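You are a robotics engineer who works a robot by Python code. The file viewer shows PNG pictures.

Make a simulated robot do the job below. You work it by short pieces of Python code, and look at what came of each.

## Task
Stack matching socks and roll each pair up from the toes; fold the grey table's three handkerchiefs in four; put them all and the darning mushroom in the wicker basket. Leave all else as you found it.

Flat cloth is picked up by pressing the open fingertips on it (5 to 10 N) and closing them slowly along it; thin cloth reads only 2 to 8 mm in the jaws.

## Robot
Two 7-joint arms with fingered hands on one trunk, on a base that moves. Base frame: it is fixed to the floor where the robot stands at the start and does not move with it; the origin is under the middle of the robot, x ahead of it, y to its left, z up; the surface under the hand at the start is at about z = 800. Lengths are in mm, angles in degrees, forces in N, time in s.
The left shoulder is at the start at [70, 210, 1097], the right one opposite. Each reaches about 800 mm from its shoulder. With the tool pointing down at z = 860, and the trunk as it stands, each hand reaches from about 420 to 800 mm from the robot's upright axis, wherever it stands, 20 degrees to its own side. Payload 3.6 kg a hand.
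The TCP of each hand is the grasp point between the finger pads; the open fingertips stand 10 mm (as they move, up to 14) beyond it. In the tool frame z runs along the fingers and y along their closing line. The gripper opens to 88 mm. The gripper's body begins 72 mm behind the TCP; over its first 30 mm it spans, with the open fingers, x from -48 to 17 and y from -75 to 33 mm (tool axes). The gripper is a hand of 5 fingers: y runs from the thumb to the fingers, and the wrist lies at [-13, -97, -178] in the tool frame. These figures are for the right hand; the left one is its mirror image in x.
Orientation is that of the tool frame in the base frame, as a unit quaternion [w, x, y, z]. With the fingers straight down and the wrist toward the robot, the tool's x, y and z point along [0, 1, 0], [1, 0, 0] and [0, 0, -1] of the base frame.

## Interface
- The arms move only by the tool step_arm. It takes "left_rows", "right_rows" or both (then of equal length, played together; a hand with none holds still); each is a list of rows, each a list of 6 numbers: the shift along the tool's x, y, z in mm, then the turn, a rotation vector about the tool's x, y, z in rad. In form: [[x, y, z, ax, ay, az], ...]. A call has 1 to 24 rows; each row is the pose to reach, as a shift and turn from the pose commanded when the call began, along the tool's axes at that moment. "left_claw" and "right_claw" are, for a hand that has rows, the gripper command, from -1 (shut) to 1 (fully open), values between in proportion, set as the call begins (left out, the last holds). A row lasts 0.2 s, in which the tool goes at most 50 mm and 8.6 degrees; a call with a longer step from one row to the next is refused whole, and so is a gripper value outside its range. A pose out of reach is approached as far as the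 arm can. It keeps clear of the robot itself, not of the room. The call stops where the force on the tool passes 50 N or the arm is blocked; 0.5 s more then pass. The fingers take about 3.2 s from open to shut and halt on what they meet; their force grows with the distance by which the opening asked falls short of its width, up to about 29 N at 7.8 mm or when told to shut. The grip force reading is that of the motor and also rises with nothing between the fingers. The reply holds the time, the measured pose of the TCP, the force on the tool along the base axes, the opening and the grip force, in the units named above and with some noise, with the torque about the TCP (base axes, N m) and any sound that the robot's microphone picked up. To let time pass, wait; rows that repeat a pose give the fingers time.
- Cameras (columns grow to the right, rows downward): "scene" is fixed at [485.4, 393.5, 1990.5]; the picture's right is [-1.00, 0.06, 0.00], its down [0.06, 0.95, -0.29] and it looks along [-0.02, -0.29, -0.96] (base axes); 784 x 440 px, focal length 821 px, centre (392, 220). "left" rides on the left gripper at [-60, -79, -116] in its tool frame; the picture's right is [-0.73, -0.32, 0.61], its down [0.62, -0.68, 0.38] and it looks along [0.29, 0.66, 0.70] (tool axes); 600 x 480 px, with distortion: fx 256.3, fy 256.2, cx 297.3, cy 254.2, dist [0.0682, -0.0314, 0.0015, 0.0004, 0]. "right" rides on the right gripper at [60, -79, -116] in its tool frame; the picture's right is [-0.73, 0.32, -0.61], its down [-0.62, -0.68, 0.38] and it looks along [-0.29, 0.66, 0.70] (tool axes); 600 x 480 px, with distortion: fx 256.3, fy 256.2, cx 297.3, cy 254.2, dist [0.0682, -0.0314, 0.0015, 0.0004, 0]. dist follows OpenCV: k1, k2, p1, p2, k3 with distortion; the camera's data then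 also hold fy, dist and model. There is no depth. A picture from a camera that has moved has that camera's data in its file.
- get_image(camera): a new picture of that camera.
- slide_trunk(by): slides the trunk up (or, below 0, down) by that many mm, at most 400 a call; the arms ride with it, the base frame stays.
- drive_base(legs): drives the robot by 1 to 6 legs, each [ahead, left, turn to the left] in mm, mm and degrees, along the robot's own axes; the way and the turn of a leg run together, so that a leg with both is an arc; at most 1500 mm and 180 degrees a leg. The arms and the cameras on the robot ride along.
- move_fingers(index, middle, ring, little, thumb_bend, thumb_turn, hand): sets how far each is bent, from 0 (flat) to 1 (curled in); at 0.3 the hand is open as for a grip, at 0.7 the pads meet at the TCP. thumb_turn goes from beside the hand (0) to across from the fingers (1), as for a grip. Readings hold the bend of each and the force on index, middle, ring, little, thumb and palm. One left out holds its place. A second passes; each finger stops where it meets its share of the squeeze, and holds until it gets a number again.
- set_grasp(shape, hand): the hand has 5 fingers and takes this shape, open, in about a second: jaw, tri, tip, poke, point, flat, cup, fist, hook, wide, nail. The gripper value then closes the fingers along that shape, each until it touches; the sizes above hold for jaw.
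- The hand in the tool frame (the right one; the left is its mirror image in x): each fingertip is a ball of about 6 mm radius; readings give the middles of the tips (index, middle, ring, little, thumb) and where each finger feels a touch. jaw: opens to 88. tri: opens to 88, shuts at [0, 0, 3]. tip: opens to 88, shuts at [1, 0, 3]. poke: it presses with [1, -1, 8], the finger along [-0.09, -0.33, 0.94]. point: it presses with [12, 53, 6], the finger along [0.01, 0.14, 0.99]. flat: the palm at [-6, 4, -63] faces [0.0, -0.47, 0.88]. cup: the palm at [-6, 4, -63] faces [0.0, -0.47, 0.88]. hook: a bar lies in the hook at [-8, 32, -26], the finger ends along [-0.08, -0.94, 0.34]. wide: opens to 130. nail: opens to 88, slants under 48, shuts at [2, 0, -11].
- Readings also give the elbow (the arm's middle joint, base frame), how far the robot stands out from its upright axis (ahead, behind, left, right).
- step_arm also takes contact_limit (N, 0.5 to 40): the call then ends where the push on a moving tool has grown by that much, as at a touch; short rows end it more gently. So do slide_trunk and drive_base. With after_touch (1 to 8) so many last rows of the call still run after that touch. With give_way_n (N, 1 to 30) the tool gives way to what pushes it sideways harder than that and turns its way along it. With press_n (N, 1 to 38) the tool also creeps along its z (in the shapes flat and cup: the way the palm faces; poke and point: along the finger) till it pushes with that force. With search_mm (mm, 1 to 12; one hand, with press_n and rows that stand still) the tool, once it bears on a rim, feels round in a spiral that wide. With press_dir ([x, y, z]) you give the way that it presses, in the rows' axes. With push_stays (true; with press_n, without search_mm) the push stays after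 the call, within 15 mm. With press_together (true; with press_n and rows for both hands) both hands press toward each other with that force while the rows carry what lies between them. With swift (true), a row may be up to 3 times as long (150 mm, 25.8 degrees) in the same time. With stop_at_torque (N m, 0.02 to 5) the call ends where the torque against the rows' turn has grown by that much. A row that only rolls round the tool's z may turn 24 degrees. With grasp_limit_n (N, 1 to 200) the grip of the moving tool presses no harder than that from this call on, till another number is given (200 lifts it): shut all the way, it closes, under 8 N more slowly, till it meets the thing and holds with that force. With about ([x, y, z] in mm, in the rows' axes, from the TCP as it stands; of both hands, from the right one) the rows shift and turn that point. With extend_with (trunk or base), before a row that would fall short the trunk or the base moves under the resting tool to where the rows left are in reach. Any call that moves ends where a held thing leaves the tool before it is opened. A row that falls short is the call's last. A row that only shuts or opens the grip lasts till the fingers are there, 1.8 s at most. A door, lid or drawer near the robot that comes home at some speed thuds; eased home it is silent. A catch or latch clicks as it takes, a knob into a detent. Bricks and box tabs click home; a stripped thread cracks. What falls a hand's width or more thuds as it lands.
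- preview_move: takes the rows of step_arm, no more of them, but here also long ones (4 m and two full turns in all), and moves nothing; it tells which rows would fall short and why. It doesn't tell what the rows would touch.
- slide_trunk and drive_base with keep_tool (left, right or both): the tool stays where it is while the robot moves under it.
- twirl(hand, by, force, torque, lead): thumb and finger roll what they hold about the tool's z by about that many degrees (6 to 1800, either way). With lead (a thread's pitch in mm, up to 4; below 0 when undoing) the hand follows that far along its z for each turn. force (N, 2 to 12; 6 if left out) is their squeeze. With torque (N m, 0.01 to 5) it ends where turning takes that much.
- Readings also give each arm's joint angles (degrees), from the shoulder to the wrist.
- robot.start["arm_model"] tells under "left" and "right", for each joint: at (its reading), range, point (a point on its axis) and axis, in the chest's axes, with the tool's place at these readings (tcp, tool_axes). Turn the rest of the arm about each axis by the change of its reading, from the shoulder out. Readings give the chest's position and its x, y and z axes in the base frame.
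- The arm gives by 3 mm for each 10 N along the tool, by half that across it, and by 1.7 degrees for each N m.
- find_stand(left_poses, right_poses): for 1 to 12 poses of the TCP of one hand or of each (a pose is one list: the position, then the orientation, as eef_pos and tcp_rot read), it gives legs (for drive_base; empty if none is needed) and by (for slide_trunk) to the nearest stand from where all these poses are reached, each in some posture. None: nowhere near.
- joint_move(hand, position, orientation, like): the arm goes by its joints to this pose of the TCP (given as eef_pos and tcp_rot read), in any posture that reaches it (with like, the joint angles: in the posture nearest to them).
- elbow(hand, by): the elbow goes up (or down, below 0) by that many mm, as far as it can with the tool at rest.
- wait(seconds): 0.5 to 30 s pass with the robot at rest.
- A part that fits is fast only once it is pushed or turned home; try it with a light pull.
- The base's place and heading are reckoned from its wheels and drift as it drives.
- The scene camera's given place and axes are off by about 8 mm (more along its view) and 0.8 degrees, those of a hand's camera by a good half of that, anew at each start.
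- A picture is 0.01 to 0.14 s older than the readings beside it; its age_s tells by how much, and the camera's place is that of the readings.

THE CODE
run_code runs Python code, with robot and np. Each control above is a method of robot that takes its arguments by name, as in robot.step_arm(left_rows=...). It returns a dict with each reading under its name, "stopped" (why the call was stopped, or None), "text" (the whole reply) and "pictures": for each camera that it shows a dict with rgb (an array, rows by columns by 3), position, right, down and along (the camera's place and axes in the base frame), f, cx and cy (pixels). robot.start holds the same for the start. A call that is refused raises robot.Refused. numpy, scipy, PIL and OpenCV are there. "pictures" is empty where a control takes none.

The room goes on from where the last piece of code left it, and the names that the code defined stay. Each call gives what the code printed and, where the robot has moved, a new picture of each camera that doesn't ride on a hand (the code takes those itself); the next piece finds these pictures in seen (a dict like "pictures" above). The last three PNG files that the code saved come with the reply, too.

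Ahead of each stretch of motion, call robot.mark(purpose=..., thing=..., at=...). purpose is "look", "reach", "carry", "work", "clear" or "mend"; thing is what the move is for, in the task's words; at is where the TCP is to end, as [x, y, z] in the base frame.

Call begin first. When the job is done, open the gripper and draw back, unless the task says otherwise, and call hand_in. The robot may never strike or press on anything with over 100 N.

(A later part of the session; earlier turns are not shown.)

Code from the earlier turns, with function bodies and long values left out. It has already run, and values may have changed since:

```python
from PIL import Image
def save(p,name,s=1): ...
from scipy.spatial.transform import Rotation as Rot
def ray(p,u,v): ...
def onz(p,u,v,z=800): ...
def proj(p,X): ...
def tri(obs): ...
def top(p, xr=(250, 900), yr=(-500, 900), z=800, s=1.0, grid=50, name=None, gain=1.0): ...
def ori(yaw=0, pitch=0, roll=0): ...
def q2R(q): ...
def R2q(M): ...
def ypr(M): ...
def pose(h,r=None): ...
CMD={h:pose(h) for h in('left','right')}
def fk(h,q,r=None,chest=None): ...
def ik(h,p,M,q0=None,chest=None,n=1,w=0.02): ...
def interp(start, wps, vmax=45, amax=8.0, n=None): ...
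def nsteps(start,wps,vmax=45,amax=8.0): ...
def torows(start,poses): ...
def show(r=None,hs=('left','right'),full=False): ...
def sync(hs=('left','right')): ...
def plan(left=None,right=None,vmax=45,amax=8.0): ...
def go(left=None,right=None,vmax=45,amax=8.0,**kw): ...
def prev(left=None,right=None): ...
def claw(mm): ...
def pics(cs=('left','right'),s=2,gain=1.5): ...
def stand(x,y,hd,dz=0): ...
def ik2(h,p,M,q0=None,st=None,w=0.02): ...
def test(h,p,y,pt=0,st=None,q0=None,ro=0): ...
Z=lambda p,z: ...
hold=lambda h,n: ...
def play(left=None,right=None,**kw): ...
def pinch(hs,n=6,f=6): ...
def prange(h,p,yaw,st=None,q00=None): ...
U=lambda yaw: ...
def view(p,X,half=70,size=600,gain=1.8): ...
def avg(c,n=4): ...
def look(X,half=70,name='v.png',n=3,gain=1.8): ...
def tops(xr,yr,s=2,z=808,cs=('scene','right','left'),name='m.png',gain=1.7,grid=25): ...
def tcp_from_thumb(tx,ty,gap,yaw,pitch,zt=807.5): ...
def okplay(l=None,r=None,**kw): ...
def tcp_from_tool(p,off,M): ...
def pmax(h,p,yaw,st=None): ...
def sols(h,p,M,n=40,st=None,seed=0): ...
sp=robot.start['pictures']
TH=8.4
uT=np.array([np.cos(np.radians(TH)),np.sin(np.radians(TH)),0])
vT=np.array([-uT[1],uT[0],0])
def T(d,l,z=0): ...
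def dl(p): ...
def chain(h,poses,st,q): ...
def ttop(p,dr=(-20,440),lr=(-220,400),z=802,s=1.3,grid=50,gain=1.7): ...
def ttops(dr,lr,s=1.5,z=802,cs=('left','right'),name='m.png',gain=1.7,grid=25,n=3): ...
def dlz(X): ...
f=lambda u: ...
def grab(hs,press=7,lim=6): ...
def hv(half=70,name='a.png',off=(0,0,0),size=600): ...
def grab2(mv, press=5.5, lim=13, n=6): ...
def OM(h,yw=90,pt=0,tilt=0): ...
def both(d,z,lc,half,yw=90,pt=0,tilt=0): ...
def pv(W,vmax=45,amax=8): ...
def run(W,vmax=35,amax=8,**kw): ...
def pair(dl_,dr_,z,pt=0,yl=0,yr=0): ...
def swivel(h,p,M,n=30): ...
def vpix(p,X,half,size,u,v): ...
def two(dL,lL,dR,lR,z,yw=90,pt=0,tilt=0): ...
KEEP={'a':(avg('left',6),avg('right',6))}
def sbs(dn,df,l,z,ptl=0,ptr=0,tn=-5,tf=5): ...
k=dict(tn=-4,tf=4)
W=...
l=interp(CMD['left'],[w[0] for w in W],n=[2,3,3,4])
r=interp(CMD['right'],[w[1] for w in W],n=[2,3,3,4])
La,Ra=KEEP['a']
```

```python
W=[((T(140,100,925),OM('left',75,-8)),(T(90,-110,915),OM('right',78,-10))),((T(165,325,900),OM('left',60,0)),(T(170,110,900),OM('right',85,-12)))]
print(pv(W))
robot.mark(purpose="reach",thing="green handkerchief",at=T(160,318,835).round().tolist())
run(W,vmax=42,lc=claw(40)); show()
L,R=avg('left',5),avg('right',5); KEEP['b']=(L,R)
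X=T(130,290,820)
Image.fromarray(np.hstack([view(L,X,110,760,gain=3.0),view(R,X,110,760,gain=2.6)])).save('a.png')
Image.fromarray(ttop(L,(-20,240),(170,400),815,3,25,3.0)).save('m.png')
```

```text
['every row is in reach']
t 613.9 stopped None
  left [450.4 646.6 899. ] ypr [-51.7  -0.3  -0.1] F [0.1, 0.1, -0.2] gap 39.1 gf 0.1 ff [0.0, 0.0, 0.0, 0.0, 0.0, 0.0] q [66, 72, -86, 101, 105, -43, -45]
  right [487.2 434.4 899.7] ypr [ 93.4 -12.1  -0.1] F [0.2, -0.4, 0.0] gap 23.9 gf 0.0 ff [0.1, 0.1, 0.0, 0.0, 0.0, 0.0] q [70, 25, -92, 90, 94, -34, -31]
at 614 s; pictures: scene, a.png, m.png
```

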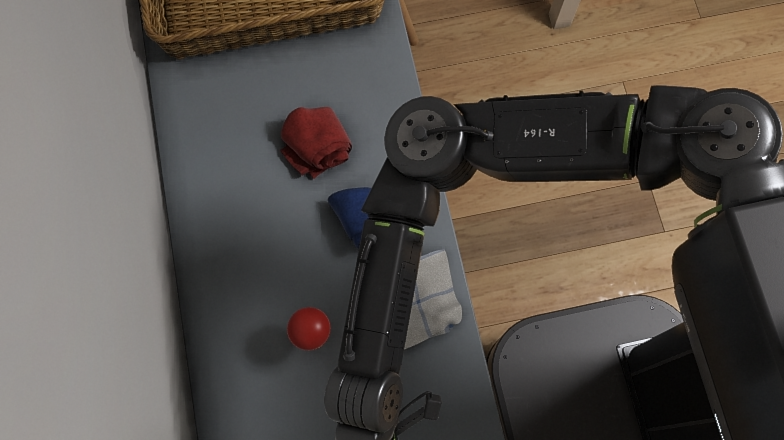

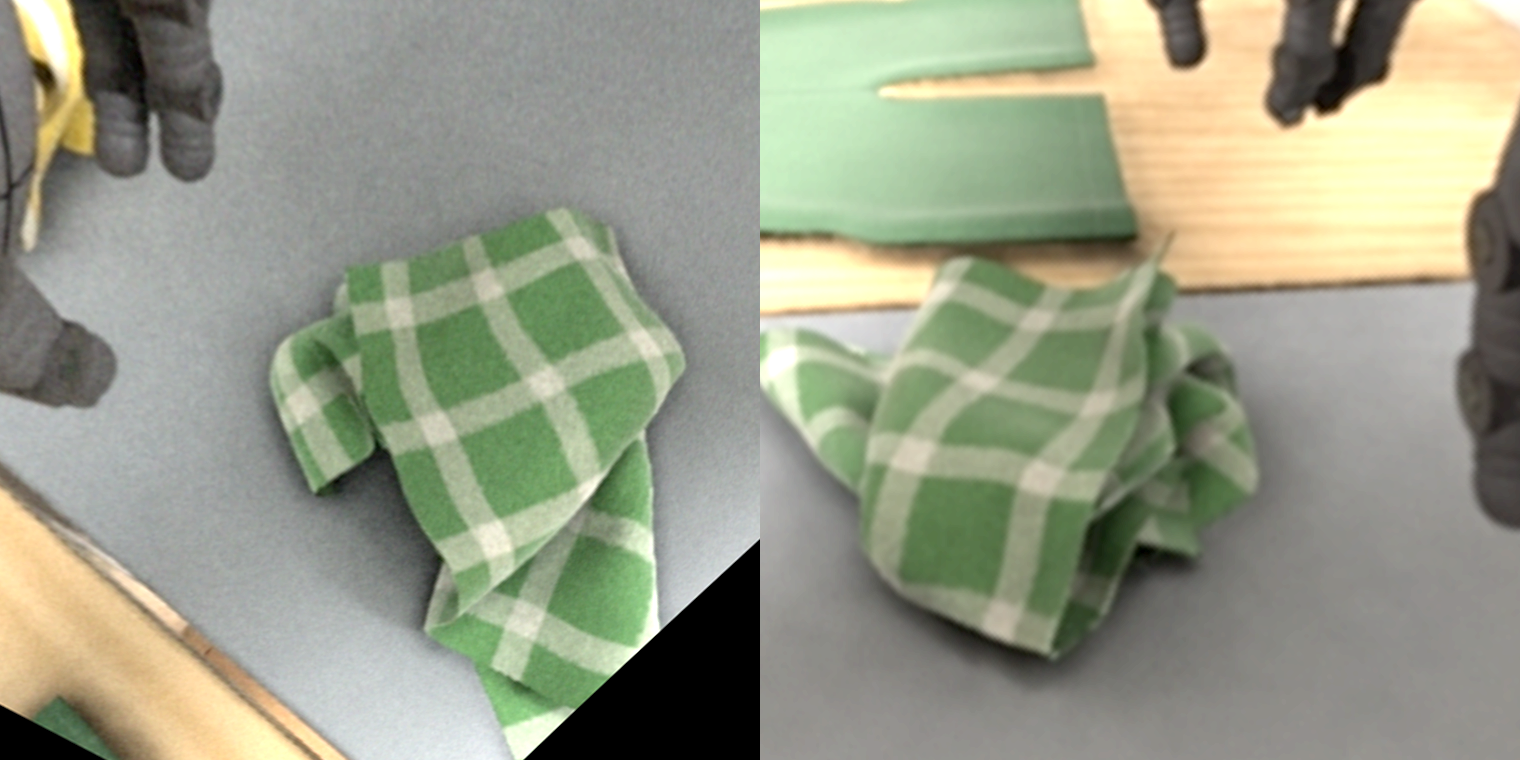

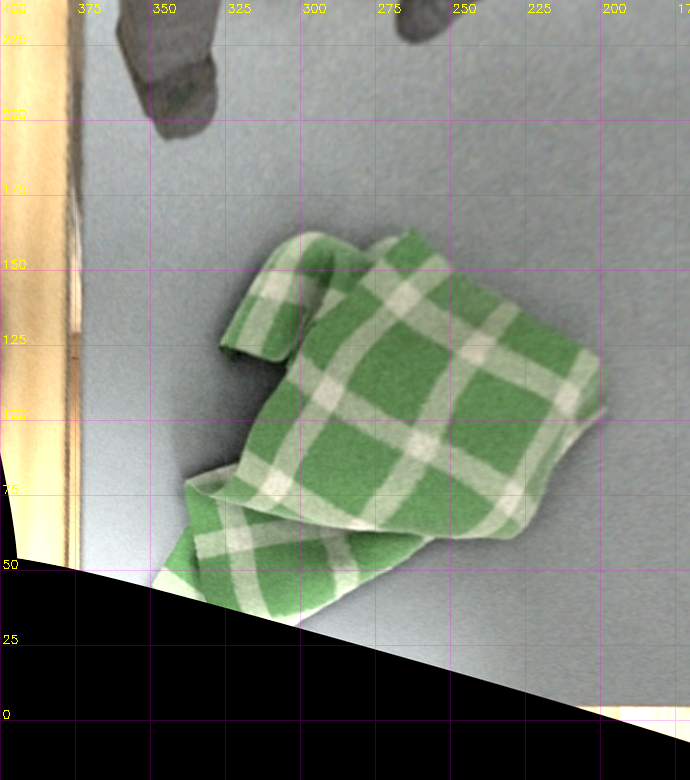

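```python
def t2(L,R,X,half,size,a,b):
    Q,e=tri([(L,*vpix(L,X,half,size,*a)),(R,*vpix(R,X,half,size,*b))]); return dlz(Q),e
for nm,a,b in(('tip',(347,268),(412,232)),('x11',(397,308),(372,303)),('x21',(487,288),(337,405)),('x31',(575,245),(280,478)),('x12',(437,428),(277,320)),('x22',(545,383),(220,380)),('e2',(381,440),(293,289)),('x13',(495,541),(190,290))):
    print(nm,*t2(L,R,X,110,760,a,b))
```

```text
tip [139.4 289.3 867.1] [0.7, 0.7]
x11 [128.5 282.6 849.9] [1.4, 1.4]
x21 [116.8 255.  835.9] [1.4, 1.4]
x31 [102.9 226.8 835.4] [2.9, 2.9]
x12 [103.2 298.7 836.9] [1.8, 1.8]
x22 [ 87.6 270.4 835.5] [2.0, 2.0]
e2 [110.1 311.1 840.6] [3.6, 3.6]
x13 [ 76.8 315.  839. ] [0.4, 0.4]
at 614 s; pictures: none, as the robot has not moved
```

```python
Mg=ori(TH+30,28); g=T(132.5,285,857)
pre=g-Mg[:,2]*30
robot.mark(purpose="reach",thing="green handkerchief",at=g.round().tolist())
l=interp(CMD['left'],[(T(152,305,900),ori(TH-10,14)),(pre,Mg)],vmax=20,amax=8)+interp((pre,Mg),[(g,Mg)],vmax=8)
print(prev(l,None)[:100])
okplay(l,None,lc=claw(26)); show(hs=('left',))
Image.fromarray(np.hstack([view(avg('left',3),g,45,600,gain=3.0),view(avg('right',3),g,45,600,gain=2.6)])).save('a.png')
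```

```text
every row is in reach
left fingertips at the last pose, as now bent (base frame): [[446.0, 608.0, 84
t 617.8 stopped None
  left [424.5 600.9 856.9] ypr [38.6 28.  -0. ] F [0.7, 0.9, 0.3] gap 25.1 gf 0.0 ff [0.0, 0.0, 0.0, 0.1, 0.0, 0.0] q [74, 59, -99, 109, 65, -70, 86]
at 618 s; pictures: scene, a.png
```

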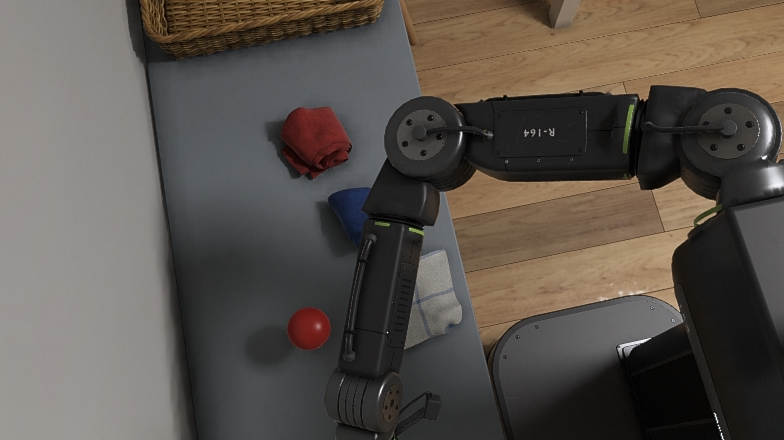

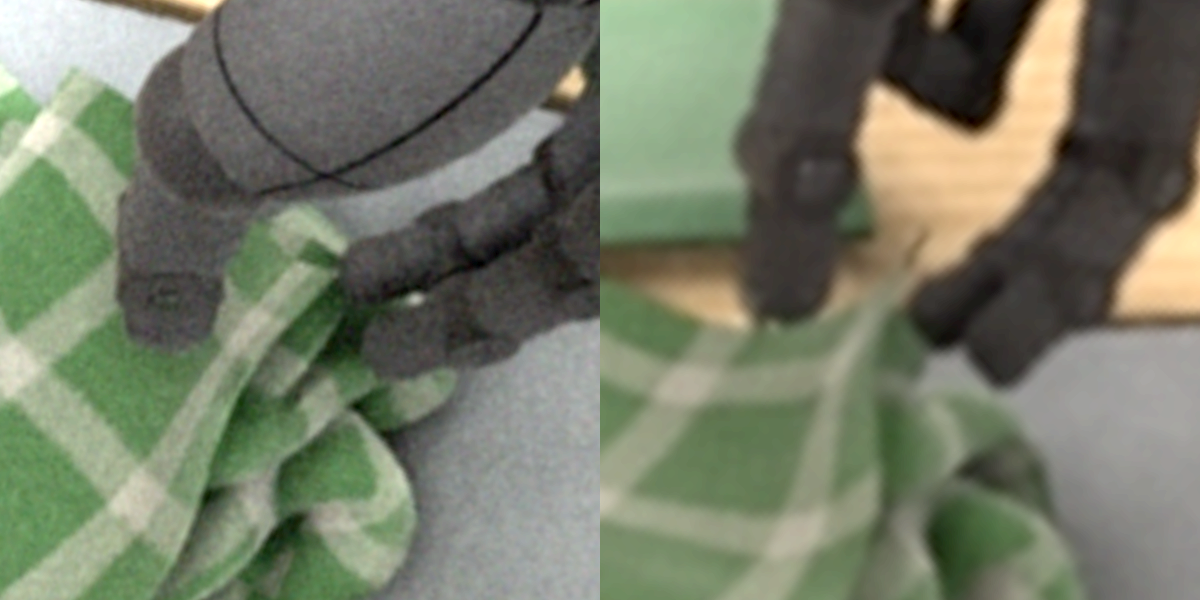

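```python
robot.mark(purpose="work",thing="green handkerchief",at=T(135,270,910).round().tolist())
p=g-Mg[:,2]*1.5
play([(p,Mg)]*6,None,lc=-1,grasp_limit_n=9); show(hs=('left',),full=True)
l=interp(CMD['left'],[(T(135,280,880),ori(TH+25,22)),(T(138,265,915),ori(TH+12,12))],vmax=14)
okplay(l,None); show(hs=('left',),full=True)
X=T(130,270,880)
Image.fromarray(np.hstack([view(avg('left',3),X,80,600,gain=3.0),view(avg('right',3),X,80,600,gain=2.6)])).save('a.png')
```

```text
t 619.5 stopped None
  left [425.3 601.7 858. ] ypr [38.6 27.9  0.1] F [-0.5, 0.9, -0.3] gap 0.0 gf 8.9 ff [0.1, 0.0, 0.0, 0.0, 0.0, 0.0] q [74, 59, -99, 109, 65, -70, 86]
    tips [[-8.1, 2.4, 4.5], [6.8, 3.4, 5.3], [20.9, -6.2, -47.0], [30.1, -6.9, -51.6], [0.1, -4.9, 4.4]] bend [0.68, 0.7, 0.95, 0.96, 0.23, 1.0] elbow [197.0, 779.0, 1162.0]
t 621.1 stopped None
  left [432.6 581.8 915.6] ypr [20.3 12.2  0.2] F [-0.1, 0.6, -1.0] gap 0.0 gf 9.1 ff [0.0, 0.0, 0.1, 0.0, 0.0, 0.1] q [79, 62, -98, 124, 50, -73, 82]
    tips [[-8.1, 2.4, 4.5], [4.7, 2.8, 4.7], [20.6, -3.9, -54.6], [31.8, -5.8, -58.7], [0.1, -3.3, 3.9]] bend [0.69, 0.7, 1.0, 1.0, 0.18, 1.0] elbow [186.0, 787.0, 1179.0]
at 621 s; pictures: scene, a.png
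```

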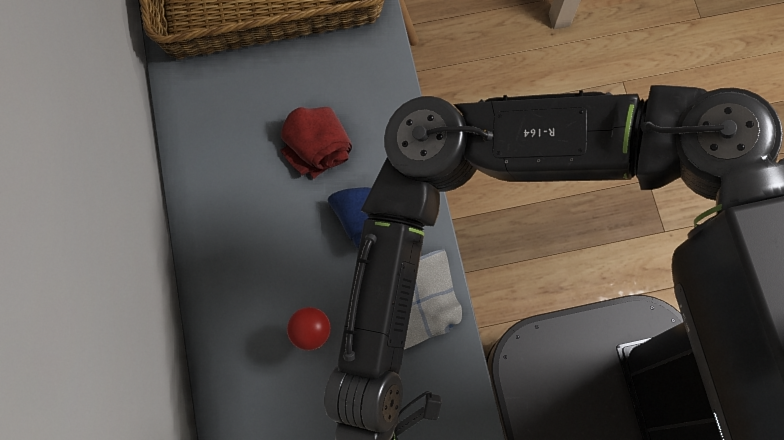

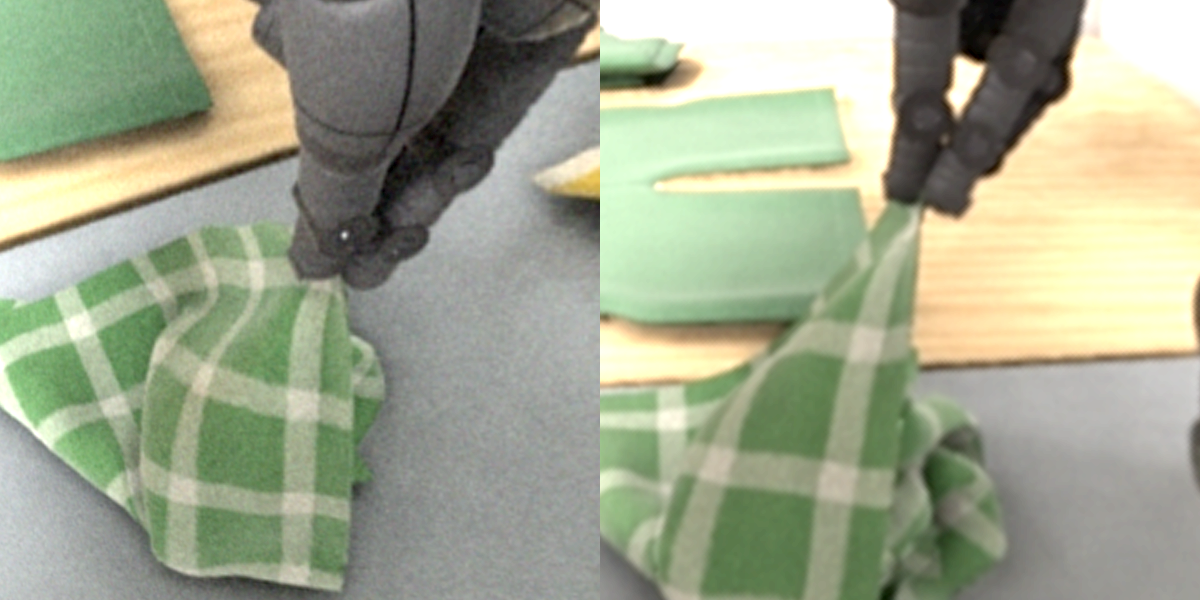

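```python
for yw,pt in((0,0),(20,-10),(40,-10),(60,-10),(60,-20),(80,-15)):
    W=[((T(135,250,1030),OM('left',yw*.4,pt*.3)),(T(170,70,920),OM('right',88,-25))),((T(150,190,1160),OM('left',yw,pt)),(T(170,20,940),OM('right',90,-38)))]
    print(yw,pt,pv(W))
```

```text
0 0 ['every row is in reach']
20 -10 ['every row is in reach']
40 -10 ['every row is in reach']
60 -10 ['every row is in reach']
60 -20 ['every row is in reach']
80 -15 ['every row is in reach']
at 621 s; pictures: scene
```

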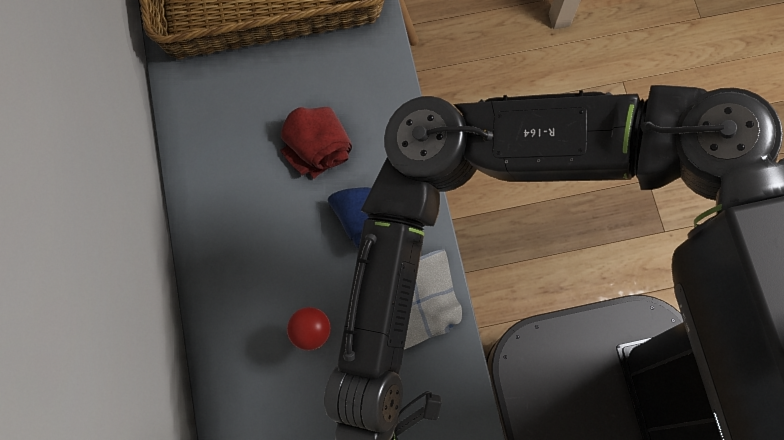

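```python
W=[((T(135,250,1030),OM('left',0,3)),(T(170,70,920),OM('right',88,-25))),((T(150,190,1160),OM('left',5,0)),(T(170,20,940),OM('right',90,-38)))]
robot.mark(purpose="work",thing="green handkerchief",at=T(150,190,1160).round().tolist())
run(W,vmax=25); show()
L,R=avg('left',4),avg('right',4)
X=T(150,190,960)
Image.fromarray(np.hstack([view(L,T(150,190,950),130,800,gain=3.0),view(R,X,190,800,gain=2.6)])).save('a.png')
```

```text
t 624.0 stopped None
  left [ 455.   510.1 1160. ] ypr [3.5 0.  0. ] F [-0.8, 0.8, -0.5] gap 0.0 gf 8.6 ff [0.0, 0.1, 0.0, 0.0, 0.1, 0.1] q [127, 54, -105, 127, 81, -75, 71]
  right [500.5 344.3 940.7] ypr [ 98.2 -38.1   0.1] F [-0.7, -1.3, -1.2] gap 23.9 gf 0.0 ff [0.1, 0.0, 0.1, 0.0, 0.0, 0.0] q [47, 40, -63, 91, 131, -46, -80]
at 626 s; pictures: scene, a.png
```

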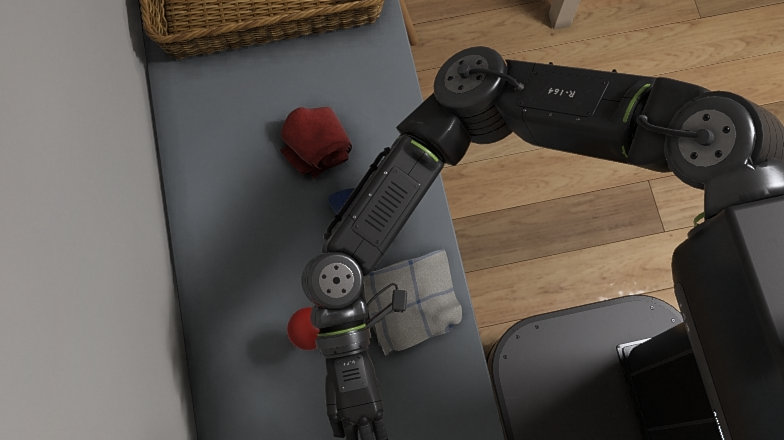

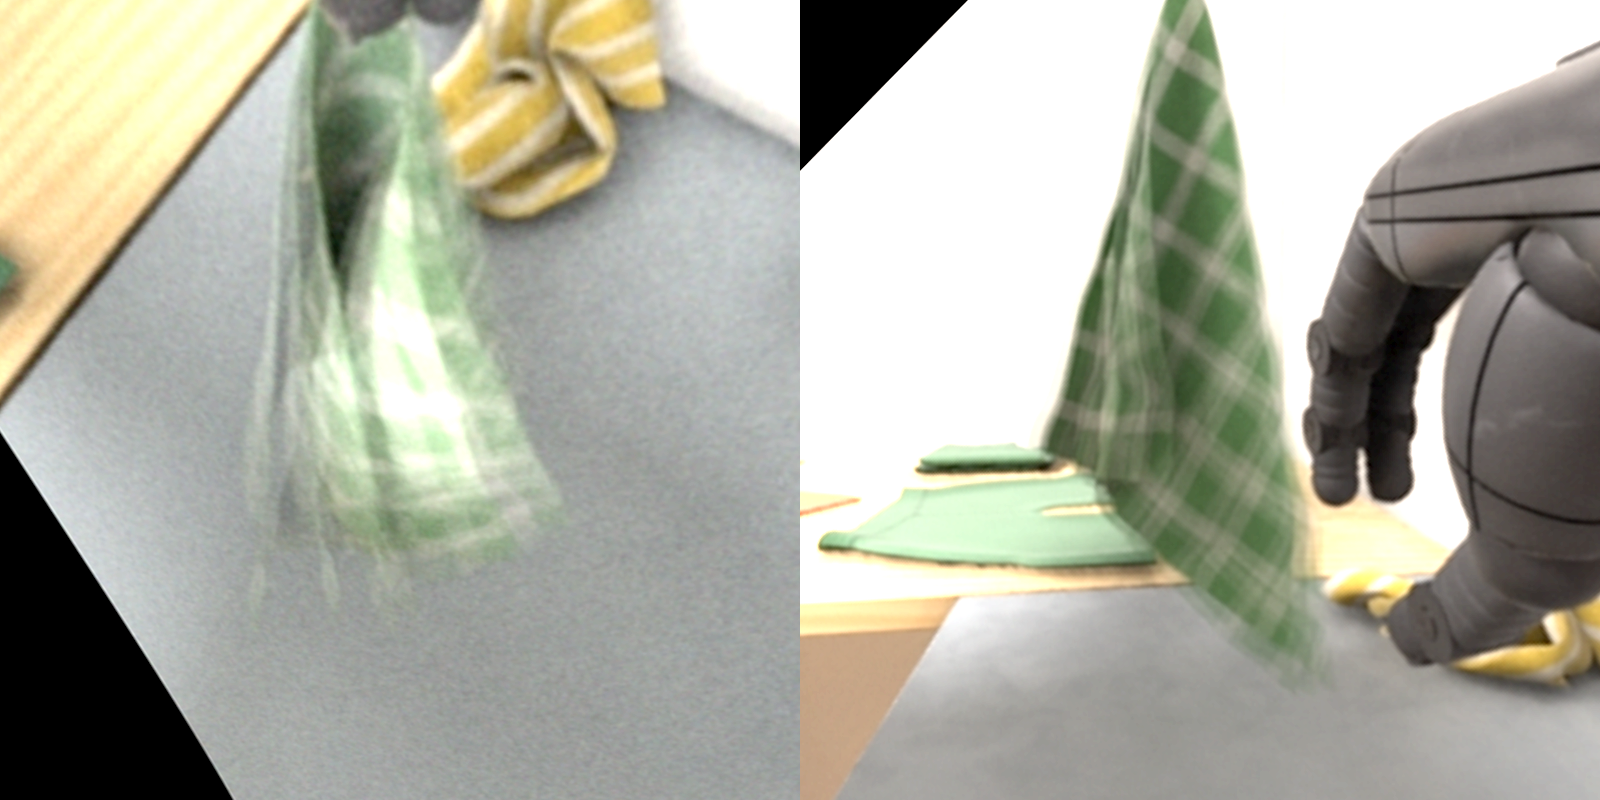

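```python
import time
time.sleep(2)
L,R=avg('left',2),avg('right',2)
XL,XR=T(150,190,930),T(150,180,960)
Image.fromarray(np.hstack([view(L,XL,110,800,gain=2.4),view(R,XR,170,800,gain=2.2)])).save('a.png')
```

```text
at 628 s; pictures: a.png
```

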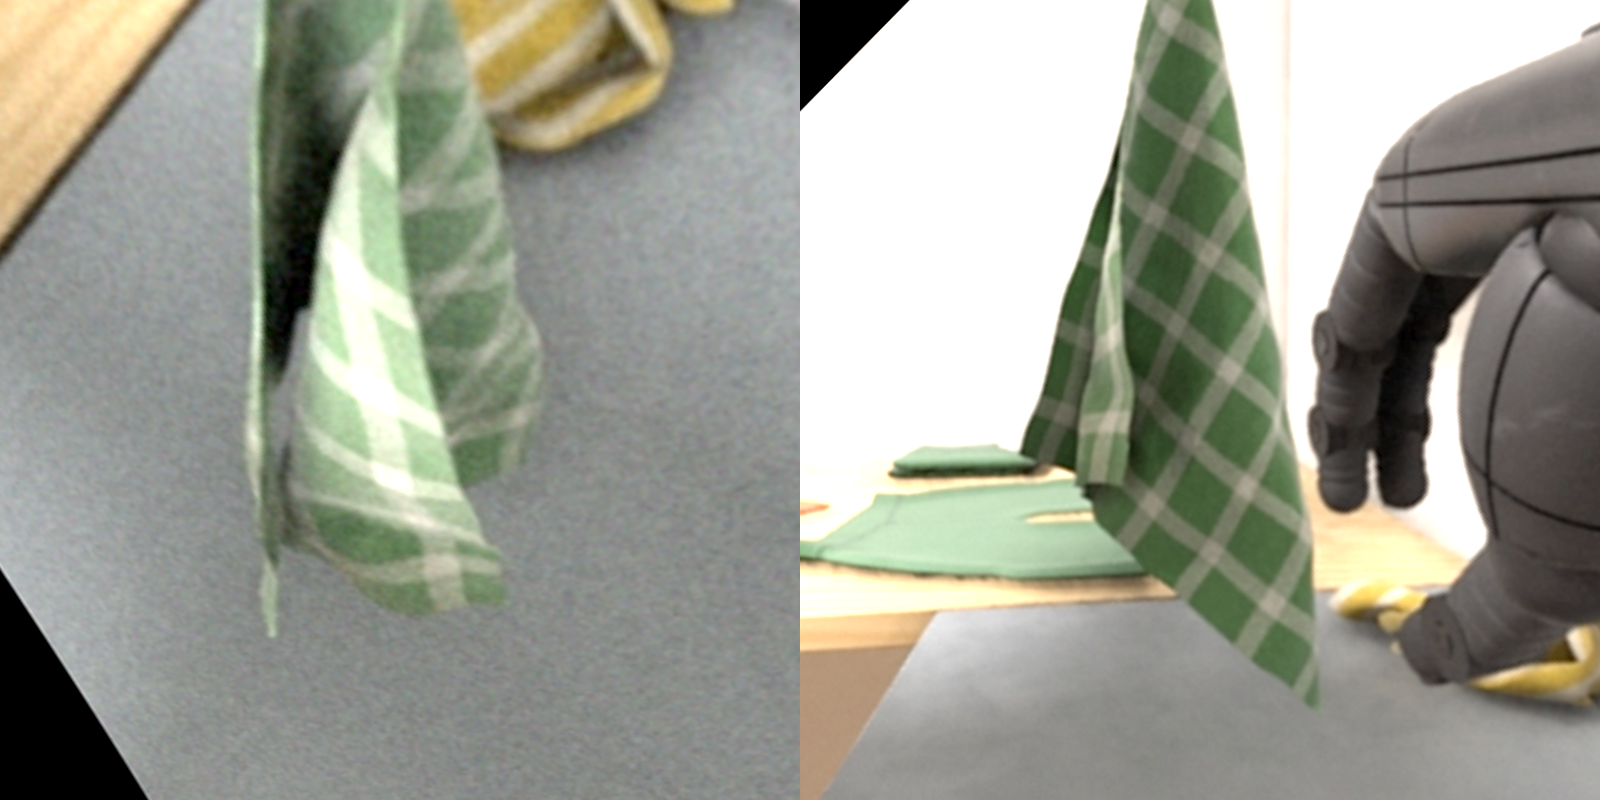

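```python
L,R=avg('left',3),avg('right',3)
XL=XR=T(125,165,925)
Image.fromarray(np.hstack([view(L,XL,55,800,gain=2.2),view(R,XR,55,800,gain=2.6)])).save('a.png')
```

```text
at 628 s; pictures: a.png
```

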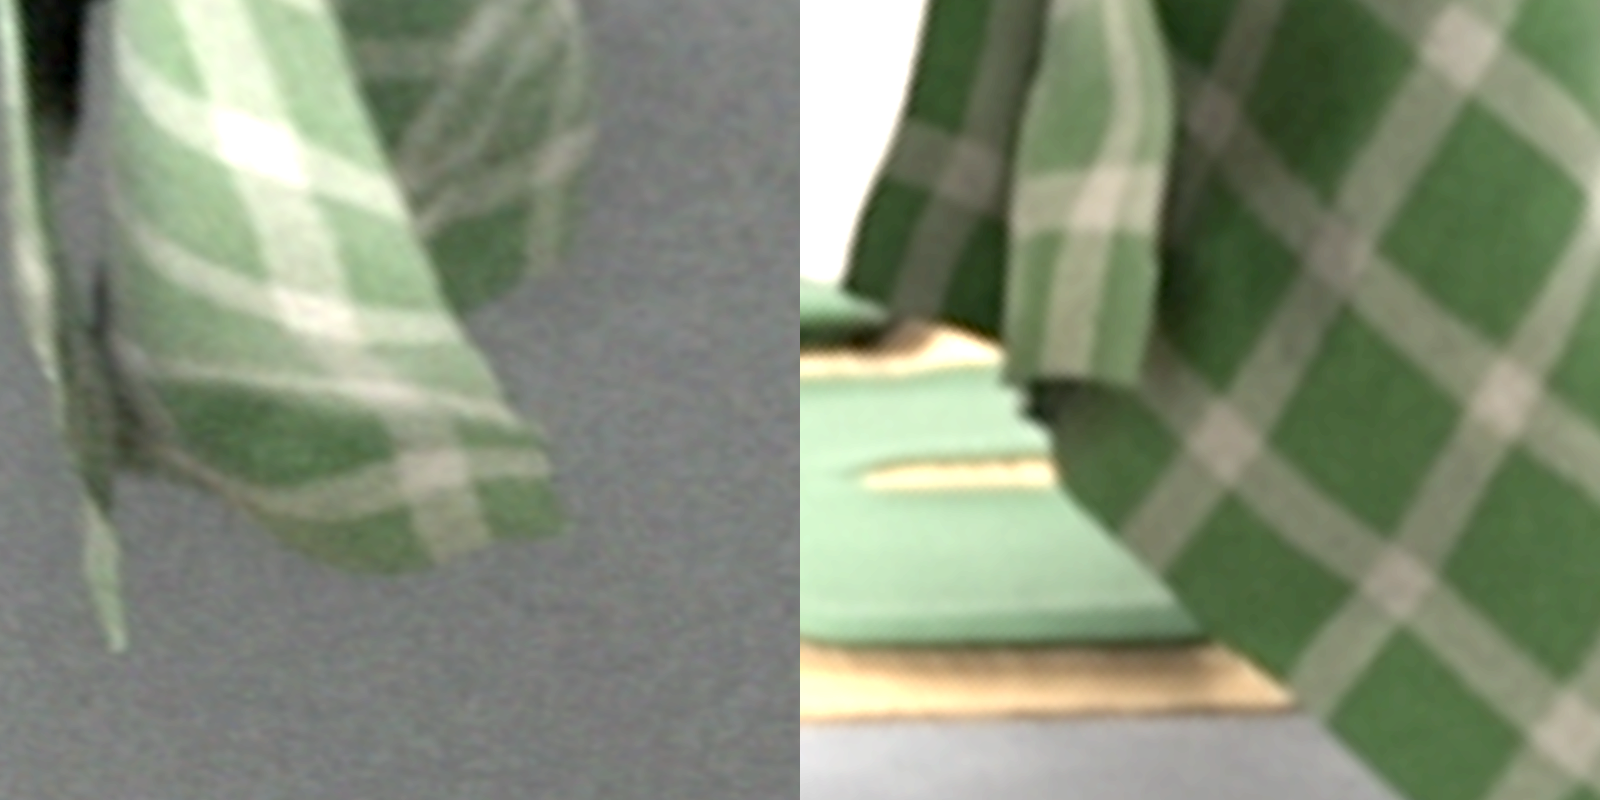

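```python
for nm,a,b in(('tip',(568,530),(340,385)),('x11',(433,468),(297,205)),('ebot',(460,553),(268,378)),('eside',(546,462),(366,195)),('bend',(380,575),(207,380))):
    print(nm,*t2(L,R,XL,55,800,a,b))
XL2,XR2=T(150,190,930),T(150,180,960)
Q,e=tri([(L,*vpix(L,XL2,110,800,273,635)),(R,*vpix(R,XR2,170,800,223,455))]); print('D',dlz(Q),e)
Q,e=tri([(L,*vpix(L,XL2,110,800,520,460)),(R,*vpix(R,XR2,170,800,518,710))]); print('C',dlz(Q),e)
for a,b in(((500,415),(325,25)),): print('x21',*t2(L,R,XL,55,800,(400,395),(300,-5)))
```

```text
tip [116.6 136.6 933. ] [0.5, 0.5]
x11 [112.6 155.3 953.3] [1.5, 1.5]
ebot [107.8 148.4 931.6] [0.6, 0.6]
eside [120.  142.7 955.8] [0.4, 0.4]
bend [100.2 156.9 929.8] [1.2, 1.2]
D [ 76.9 183.  937.3] [0.9, 0.9]
C [187.1 156.2 830.7] [9.2, 9.2]
x21 [114.  160.9 980.1] [2.2, 2.2]
at 628 s; pictures: none, as the robot has not moved
```

```python
def TV(v): v=np.array(v,float); return uT*v[0]+vT*v[1]+np.array([0,0,v[2]])
def frame(y,z):
    z=TV(z); z/=np.linalg.norm(z); y=TV(y); y-=z*(y@z); y/=np.linalg.norm(y); return np.c_[np.cross(y,z),y,z]
Mg=frame((0.8,0.56,-0.2),(-0.58,0.8,-0.15)); g=T(115,148,948); pre=g-Mg[:,2]*42
r=interp(CMD['right'],[(pre,Mg)],vmax=25,amax=8); r2=interp((pre,Mg),[(g,Mg)],vmax=8)
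print(len(r),prev(None,r+r2)); print(dlz(pre+Mg@np.array([-13,-97,-178])))
print(np.round(ik2('right',g,Mg)[0]))
```

```text
12 every row is in reach
right fingertips at the last pose, as now bent (base frame): [[437.0, 480.0, 950.0], [437.0, 477.0, 937.0], [454.0, 421.0, 936.0], [456.0, 414.0, 928.0], [410.0, 452.0, 951.0]]
[163.  -84.6 987.7]
[ 62.  28. -95.  91. 161. -20.  -8.]
at 628 s; pictures: scene
```

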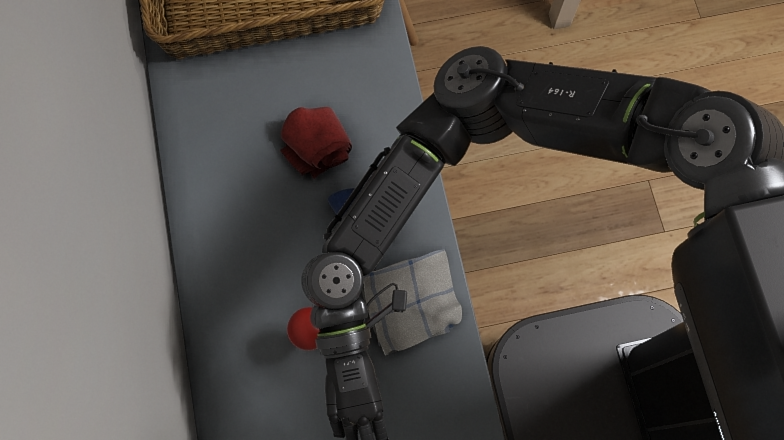

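```python
robot.mark(purpose="reach",thing="green handkerchief",at=g.round().tolist())
okplay(None,r+r2,rc=claw(22)); show()
Image.fromarray(np.hstack([view(avg('left',3),g,50,650,gain=2.2),view(avg('right',3),g,50,650,gain=2.6)])).save('a.png')
```

```text
t 632.2 stopped None
  left [ 454.8  510.4 1159.9] ypr [3.5 0.  0. ] F [-0.4, 0.0, -0.7] gap 0.0 gf 8.9 ff [0.0, 0.1, 0.0, 0.0, 0.1, 0.0] q [126, 54, -105, 127, 81, -75, 71]
  right [426.  463.3 947.4] ypr [42.9 11.4 81.1] F [-1.2, -3.3, -2.3] gap 21.7 gf 0.2 ff [0.1, 0.0, 0.0, 0.0, 0.0, 0.0] q [54, 29, -84, 92, 138, -24, 9]
at 632 s; pictures: scene, a.png
```

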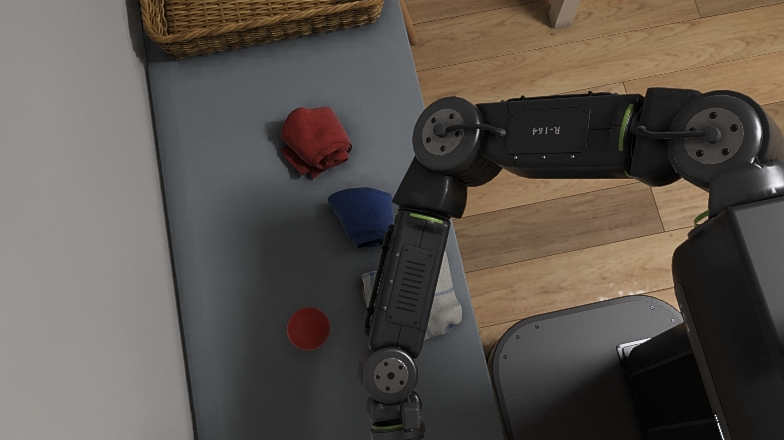

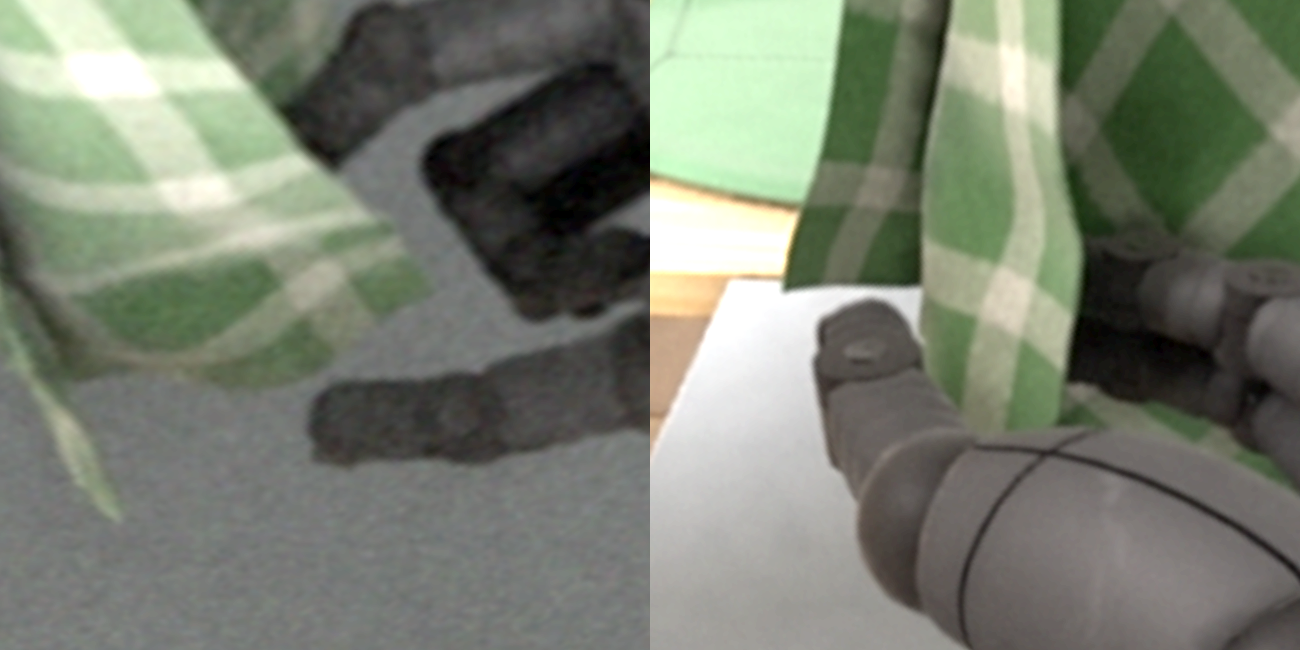

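```python
robot.mark(purpose="work",thing="green handkerchief",at=T(15,-48,1055).round().tolist())
play(None,hold('right',5),rc=-1,grasp_limit_n=9); show(hs=('right',),full=True)
from scipy.spatial.transform import Slerp
def mixM(A,B,t): return Slerp([0,1],Rot.from_matrix([A,B]))(t).as_matrix()
def swing(pl1,Ml1,pr1,Mr1,ns=4,dist=None):
    # both hands, keeping their distance while the line between them turns
    (pl0,Ml0),(pr0,Mr0)=CMD['left'],CMD['right']
    c0,c1=(pl0+pr0)/2,(pl1+pr1)/2; a0,a1=pl0-pr0,pl1-pr1; n0,n1=np.linalg.norm(a0),np.linalg.norm(a1)
    W=[]
    for i in range(1,ns+1):
        t=i/ns; a=a0/n0*(1-t)+a1/n1*t; a/=np.linalg.norm(a); n=n0+(n1-n0)*t-(6*np.sin(np.pi*t) if dist is None else dist*np.sin(np.pi*t)); c=c0+(c1-c0)*t
        W.append(((c+a*n/2,mixM(Ml0,Ml1,t)),(c-a*n/2,mixM(Mr0,Mr1,t))))
    return W
for yw,pt in((20,0),(20,15),(35,10),(35,-10),(50,0)):
    e=both(70,1062,58,105,yw,pt)
    W=swing(*e[0],*e[1])+[both(8,1055,58,106,yw,pt),both(60,1015,58,107,yw,pt),both(160,912,58,108,yw*.6,15),both(258,820,58,109,8,32)]
    print(yw,pt,pv(W))
```

```text
t 634.4 stopped None
  right [426.1 463.2 947.6] ypr [42.9 11.4 81.1] F [-1.0, -3.1, -1.7] gap 0.0 gf 9.3 ff [0.1, 0.0, 0.1, 0.1, 0.0, 0.1] q [54, 29, -84, 92, 138, -24, 9]
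    tips [[7.9, 0.5, 4.1], [-6.3, 0.6, 4.8], [-21.3, -6.2, -50.9], [-30.0, -6.4, -55.3], [0.8, -6.4, 3.9]] bend [0.7, 0.71, 0.99, 1.0, 0.7, 1.0] elbow [371.0, 6.0, 1052.0]
20 0 ['left hand would fall short: row 11, 12, 13, 14, 15, 16 (row 11: joint 4 at its end (1 is at the shoulder); short by 15.0 mm and 1.0 degrees; another posture of the arm re', 'right hand would fall short: row 12, 13, 14, 15, 16 (row 12: joint 4 at its end (1 is at the shoulder); short by 6.0 mm and 2.0 degrees; another posture of the arm reache']
20 15 ['left hand would fall short: row 14 (row 14: joint 4 at its end (1 is at the shoulder); short by 26.0 mm and 0.0 degrees; another posture of the arm reaches the last pose;', 'right hand would fall short: row 14 (row 14: joint 4 at its end (1 is at the shoulder); short by 12.0 mm and 0.0 degrees; another posture of the arm reaches the last pose']
35 10 ['left hand would fall short: row 13, 14, 15 (row 13: joint 4 at its end (1 is at the shoulder); short by 4.0 mm and 0.0 degrees; another posture of the arm reaches the las', 'right hand would fall short: row 14 (row 14: joint 4 at its end (1 is at the shoulder); short by 26.0 mm and 0.0 degrees; another posture of the arm reaches the last pose']
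35 -10 ['left hand would fall short: row 9, 10, 11, 12, 13, 14, 15, 16 (row 9: joint 4 at its end (1 is at the shoulder); short by 11.0 mm and 2.0 degrees; another posture of the ', 'right hand would fall short: row 11, 12, 13, 14, 15, 16 (row 11: joint 4 at its end (1 is at the shoulder); short by 8.0 mm and 3.0 degrees; another posture of the arm re']
50 0 ['left hand would fall short: row 13, 14, 15 (row 13: joint 4 at its end (1 is at the shoulder); short by 15.0 mm and 0.0 degrees; another posture of the arm reaches the la', 'right hand would fall short: row 13, 14, 15 (row 13: joint 4 at its end (1 is at the shoulder); short by 12.0 mm and 0.0 degrees; another posture of the arm reaches the l']
at 635 s; pictures: scene
```

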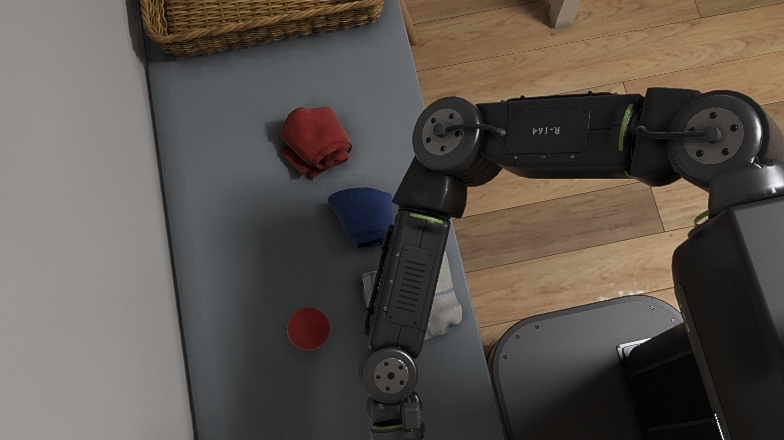

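```python
for yw,pt in((10,25),(15,30),(20,25),(10,35)):
    e=both(80,1062,58,105,yw,pt*.8)
    W=swing(*e[0],*e[1])+[both(12,1055,58,106,yw,pt),both(60,1015,58,107,yw,pt),both(160,912,58,108,yw*.6,30),both(258,820,58,109,8,32)]
    print(yw,pt,pv(W))
```

```text
10 25 ['every row is in reach']
15 30 ['every row is in reach']
20 25 ['every row is in reach']
10 35 ['every row is in reach']
at 635 s; pictures: scene
```

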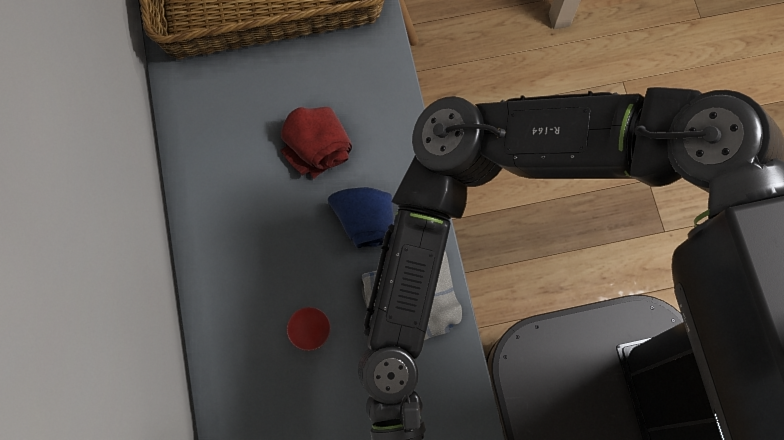

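```python
yw,pt=10,25
e=both(80,1064,58,105,yw,pt*.8)
W=swing(*e[0],*e[1])+[both(20,1060,58,106,yw,pt)]
run(W,vmax=22,amax=7); show(); time.sleep(1.5); pics(s=1.3)
```

```text
t 638.6 stopped None
  left [ 330.8  465.7 1059.8] ypr [-1.7 24.6 -0.1] F [0.3, -2.4, -0.3] gap 0.0 gf 9.1 ff [0.0, 0.0, 0.0, 0.1, 0.0, 0.0] q [126, 48, -116, 140, 94, -70, 78]
  right [ 360.8  255.3 1059.7] ypr [18.  24.7 -0.4] F [0.1, 1.9, -0.3] gap 0.0 gf 8.7 ff [0.0, 0.0, 0.0, 0.1, 0.0, 0.0] q [141, 29, -130, 137, 102, -52, 83]
at 641 s; pictures: scene, left.png, right.png
```

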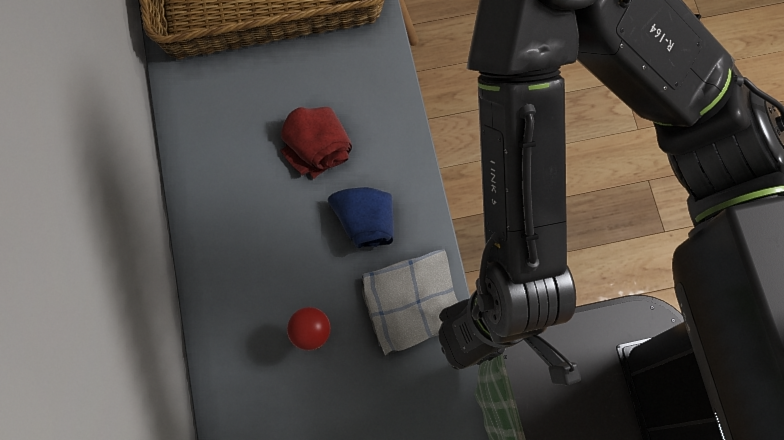

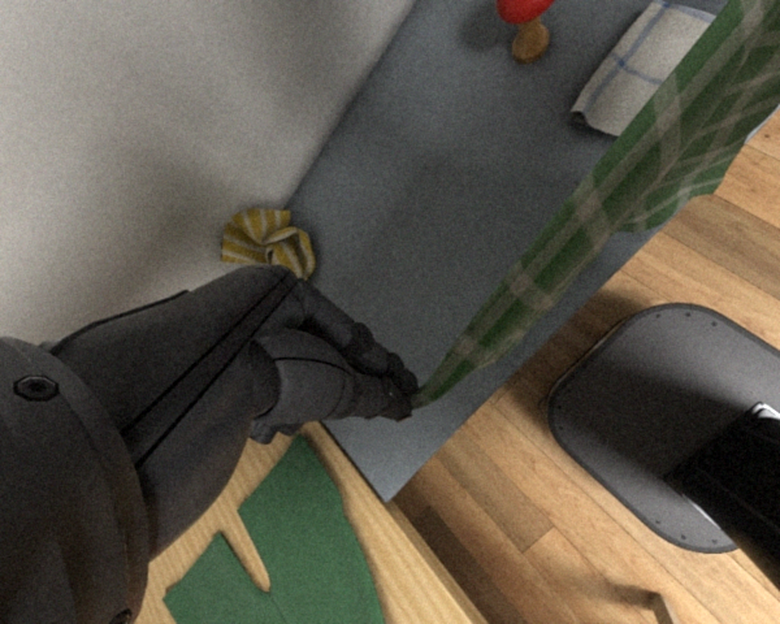

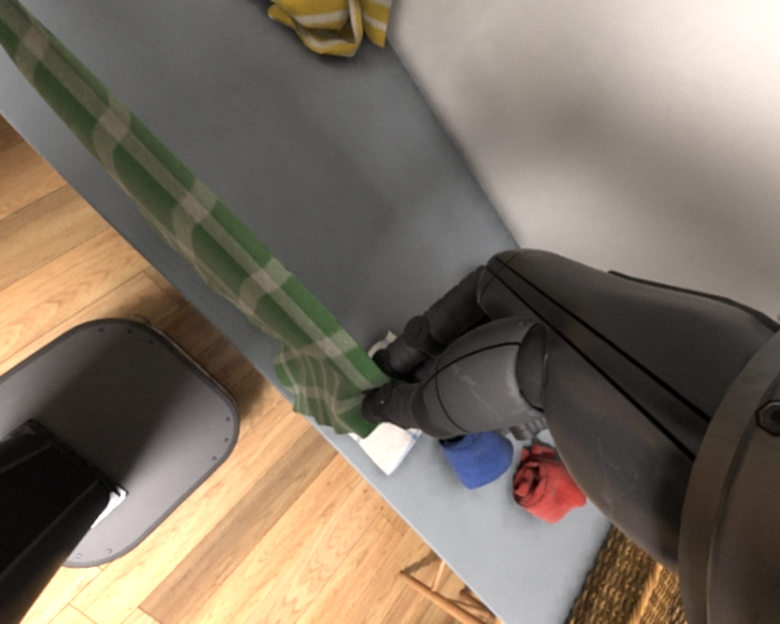

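```python
robot.mark(purpose="work",thing="green handkerchief",at=T(268,-46,820).round().tolist())
W=[both(40,1042,59,105.5,10,25),both(88,1000,59,105.5,9,26),both(172,914,59,105.5,6,29),both(255,832,59,105.5,4,32),both(268,820,59,105.5,4,33)]
print(pv(W+[both(280,840,59,108,4,28)]))
run(W,vmax=20); show()
ttops((0,320),(-110,220),2.2,z=803,gain=2.4)
```

```text
['every row is in reach']
t 646.0 stopped None
  left [575.4 500.8 818.2] ypr [ 4.3 33.3  0.2] F [-0.5, -0.3, 1.5] gap 0.0 gf 9.6 ff [0.0, 0.0, 0.1, 0.1, 0.0, 0.0] q [81, 16, -117, 53, 98, -58, 34]
  right [605.7 293.6 817.8] ypr [12.6 33.2  0. ] F [-0.2, 0.3, 0.3] gap 0.0 gf 9.2 ff [0.0, 0.0, 0.0, 0.0, 0.0, 0.0] q [81, 10, -119, 50, 101, -58, 36]
at 646 s; pictures: scene, m.png
```

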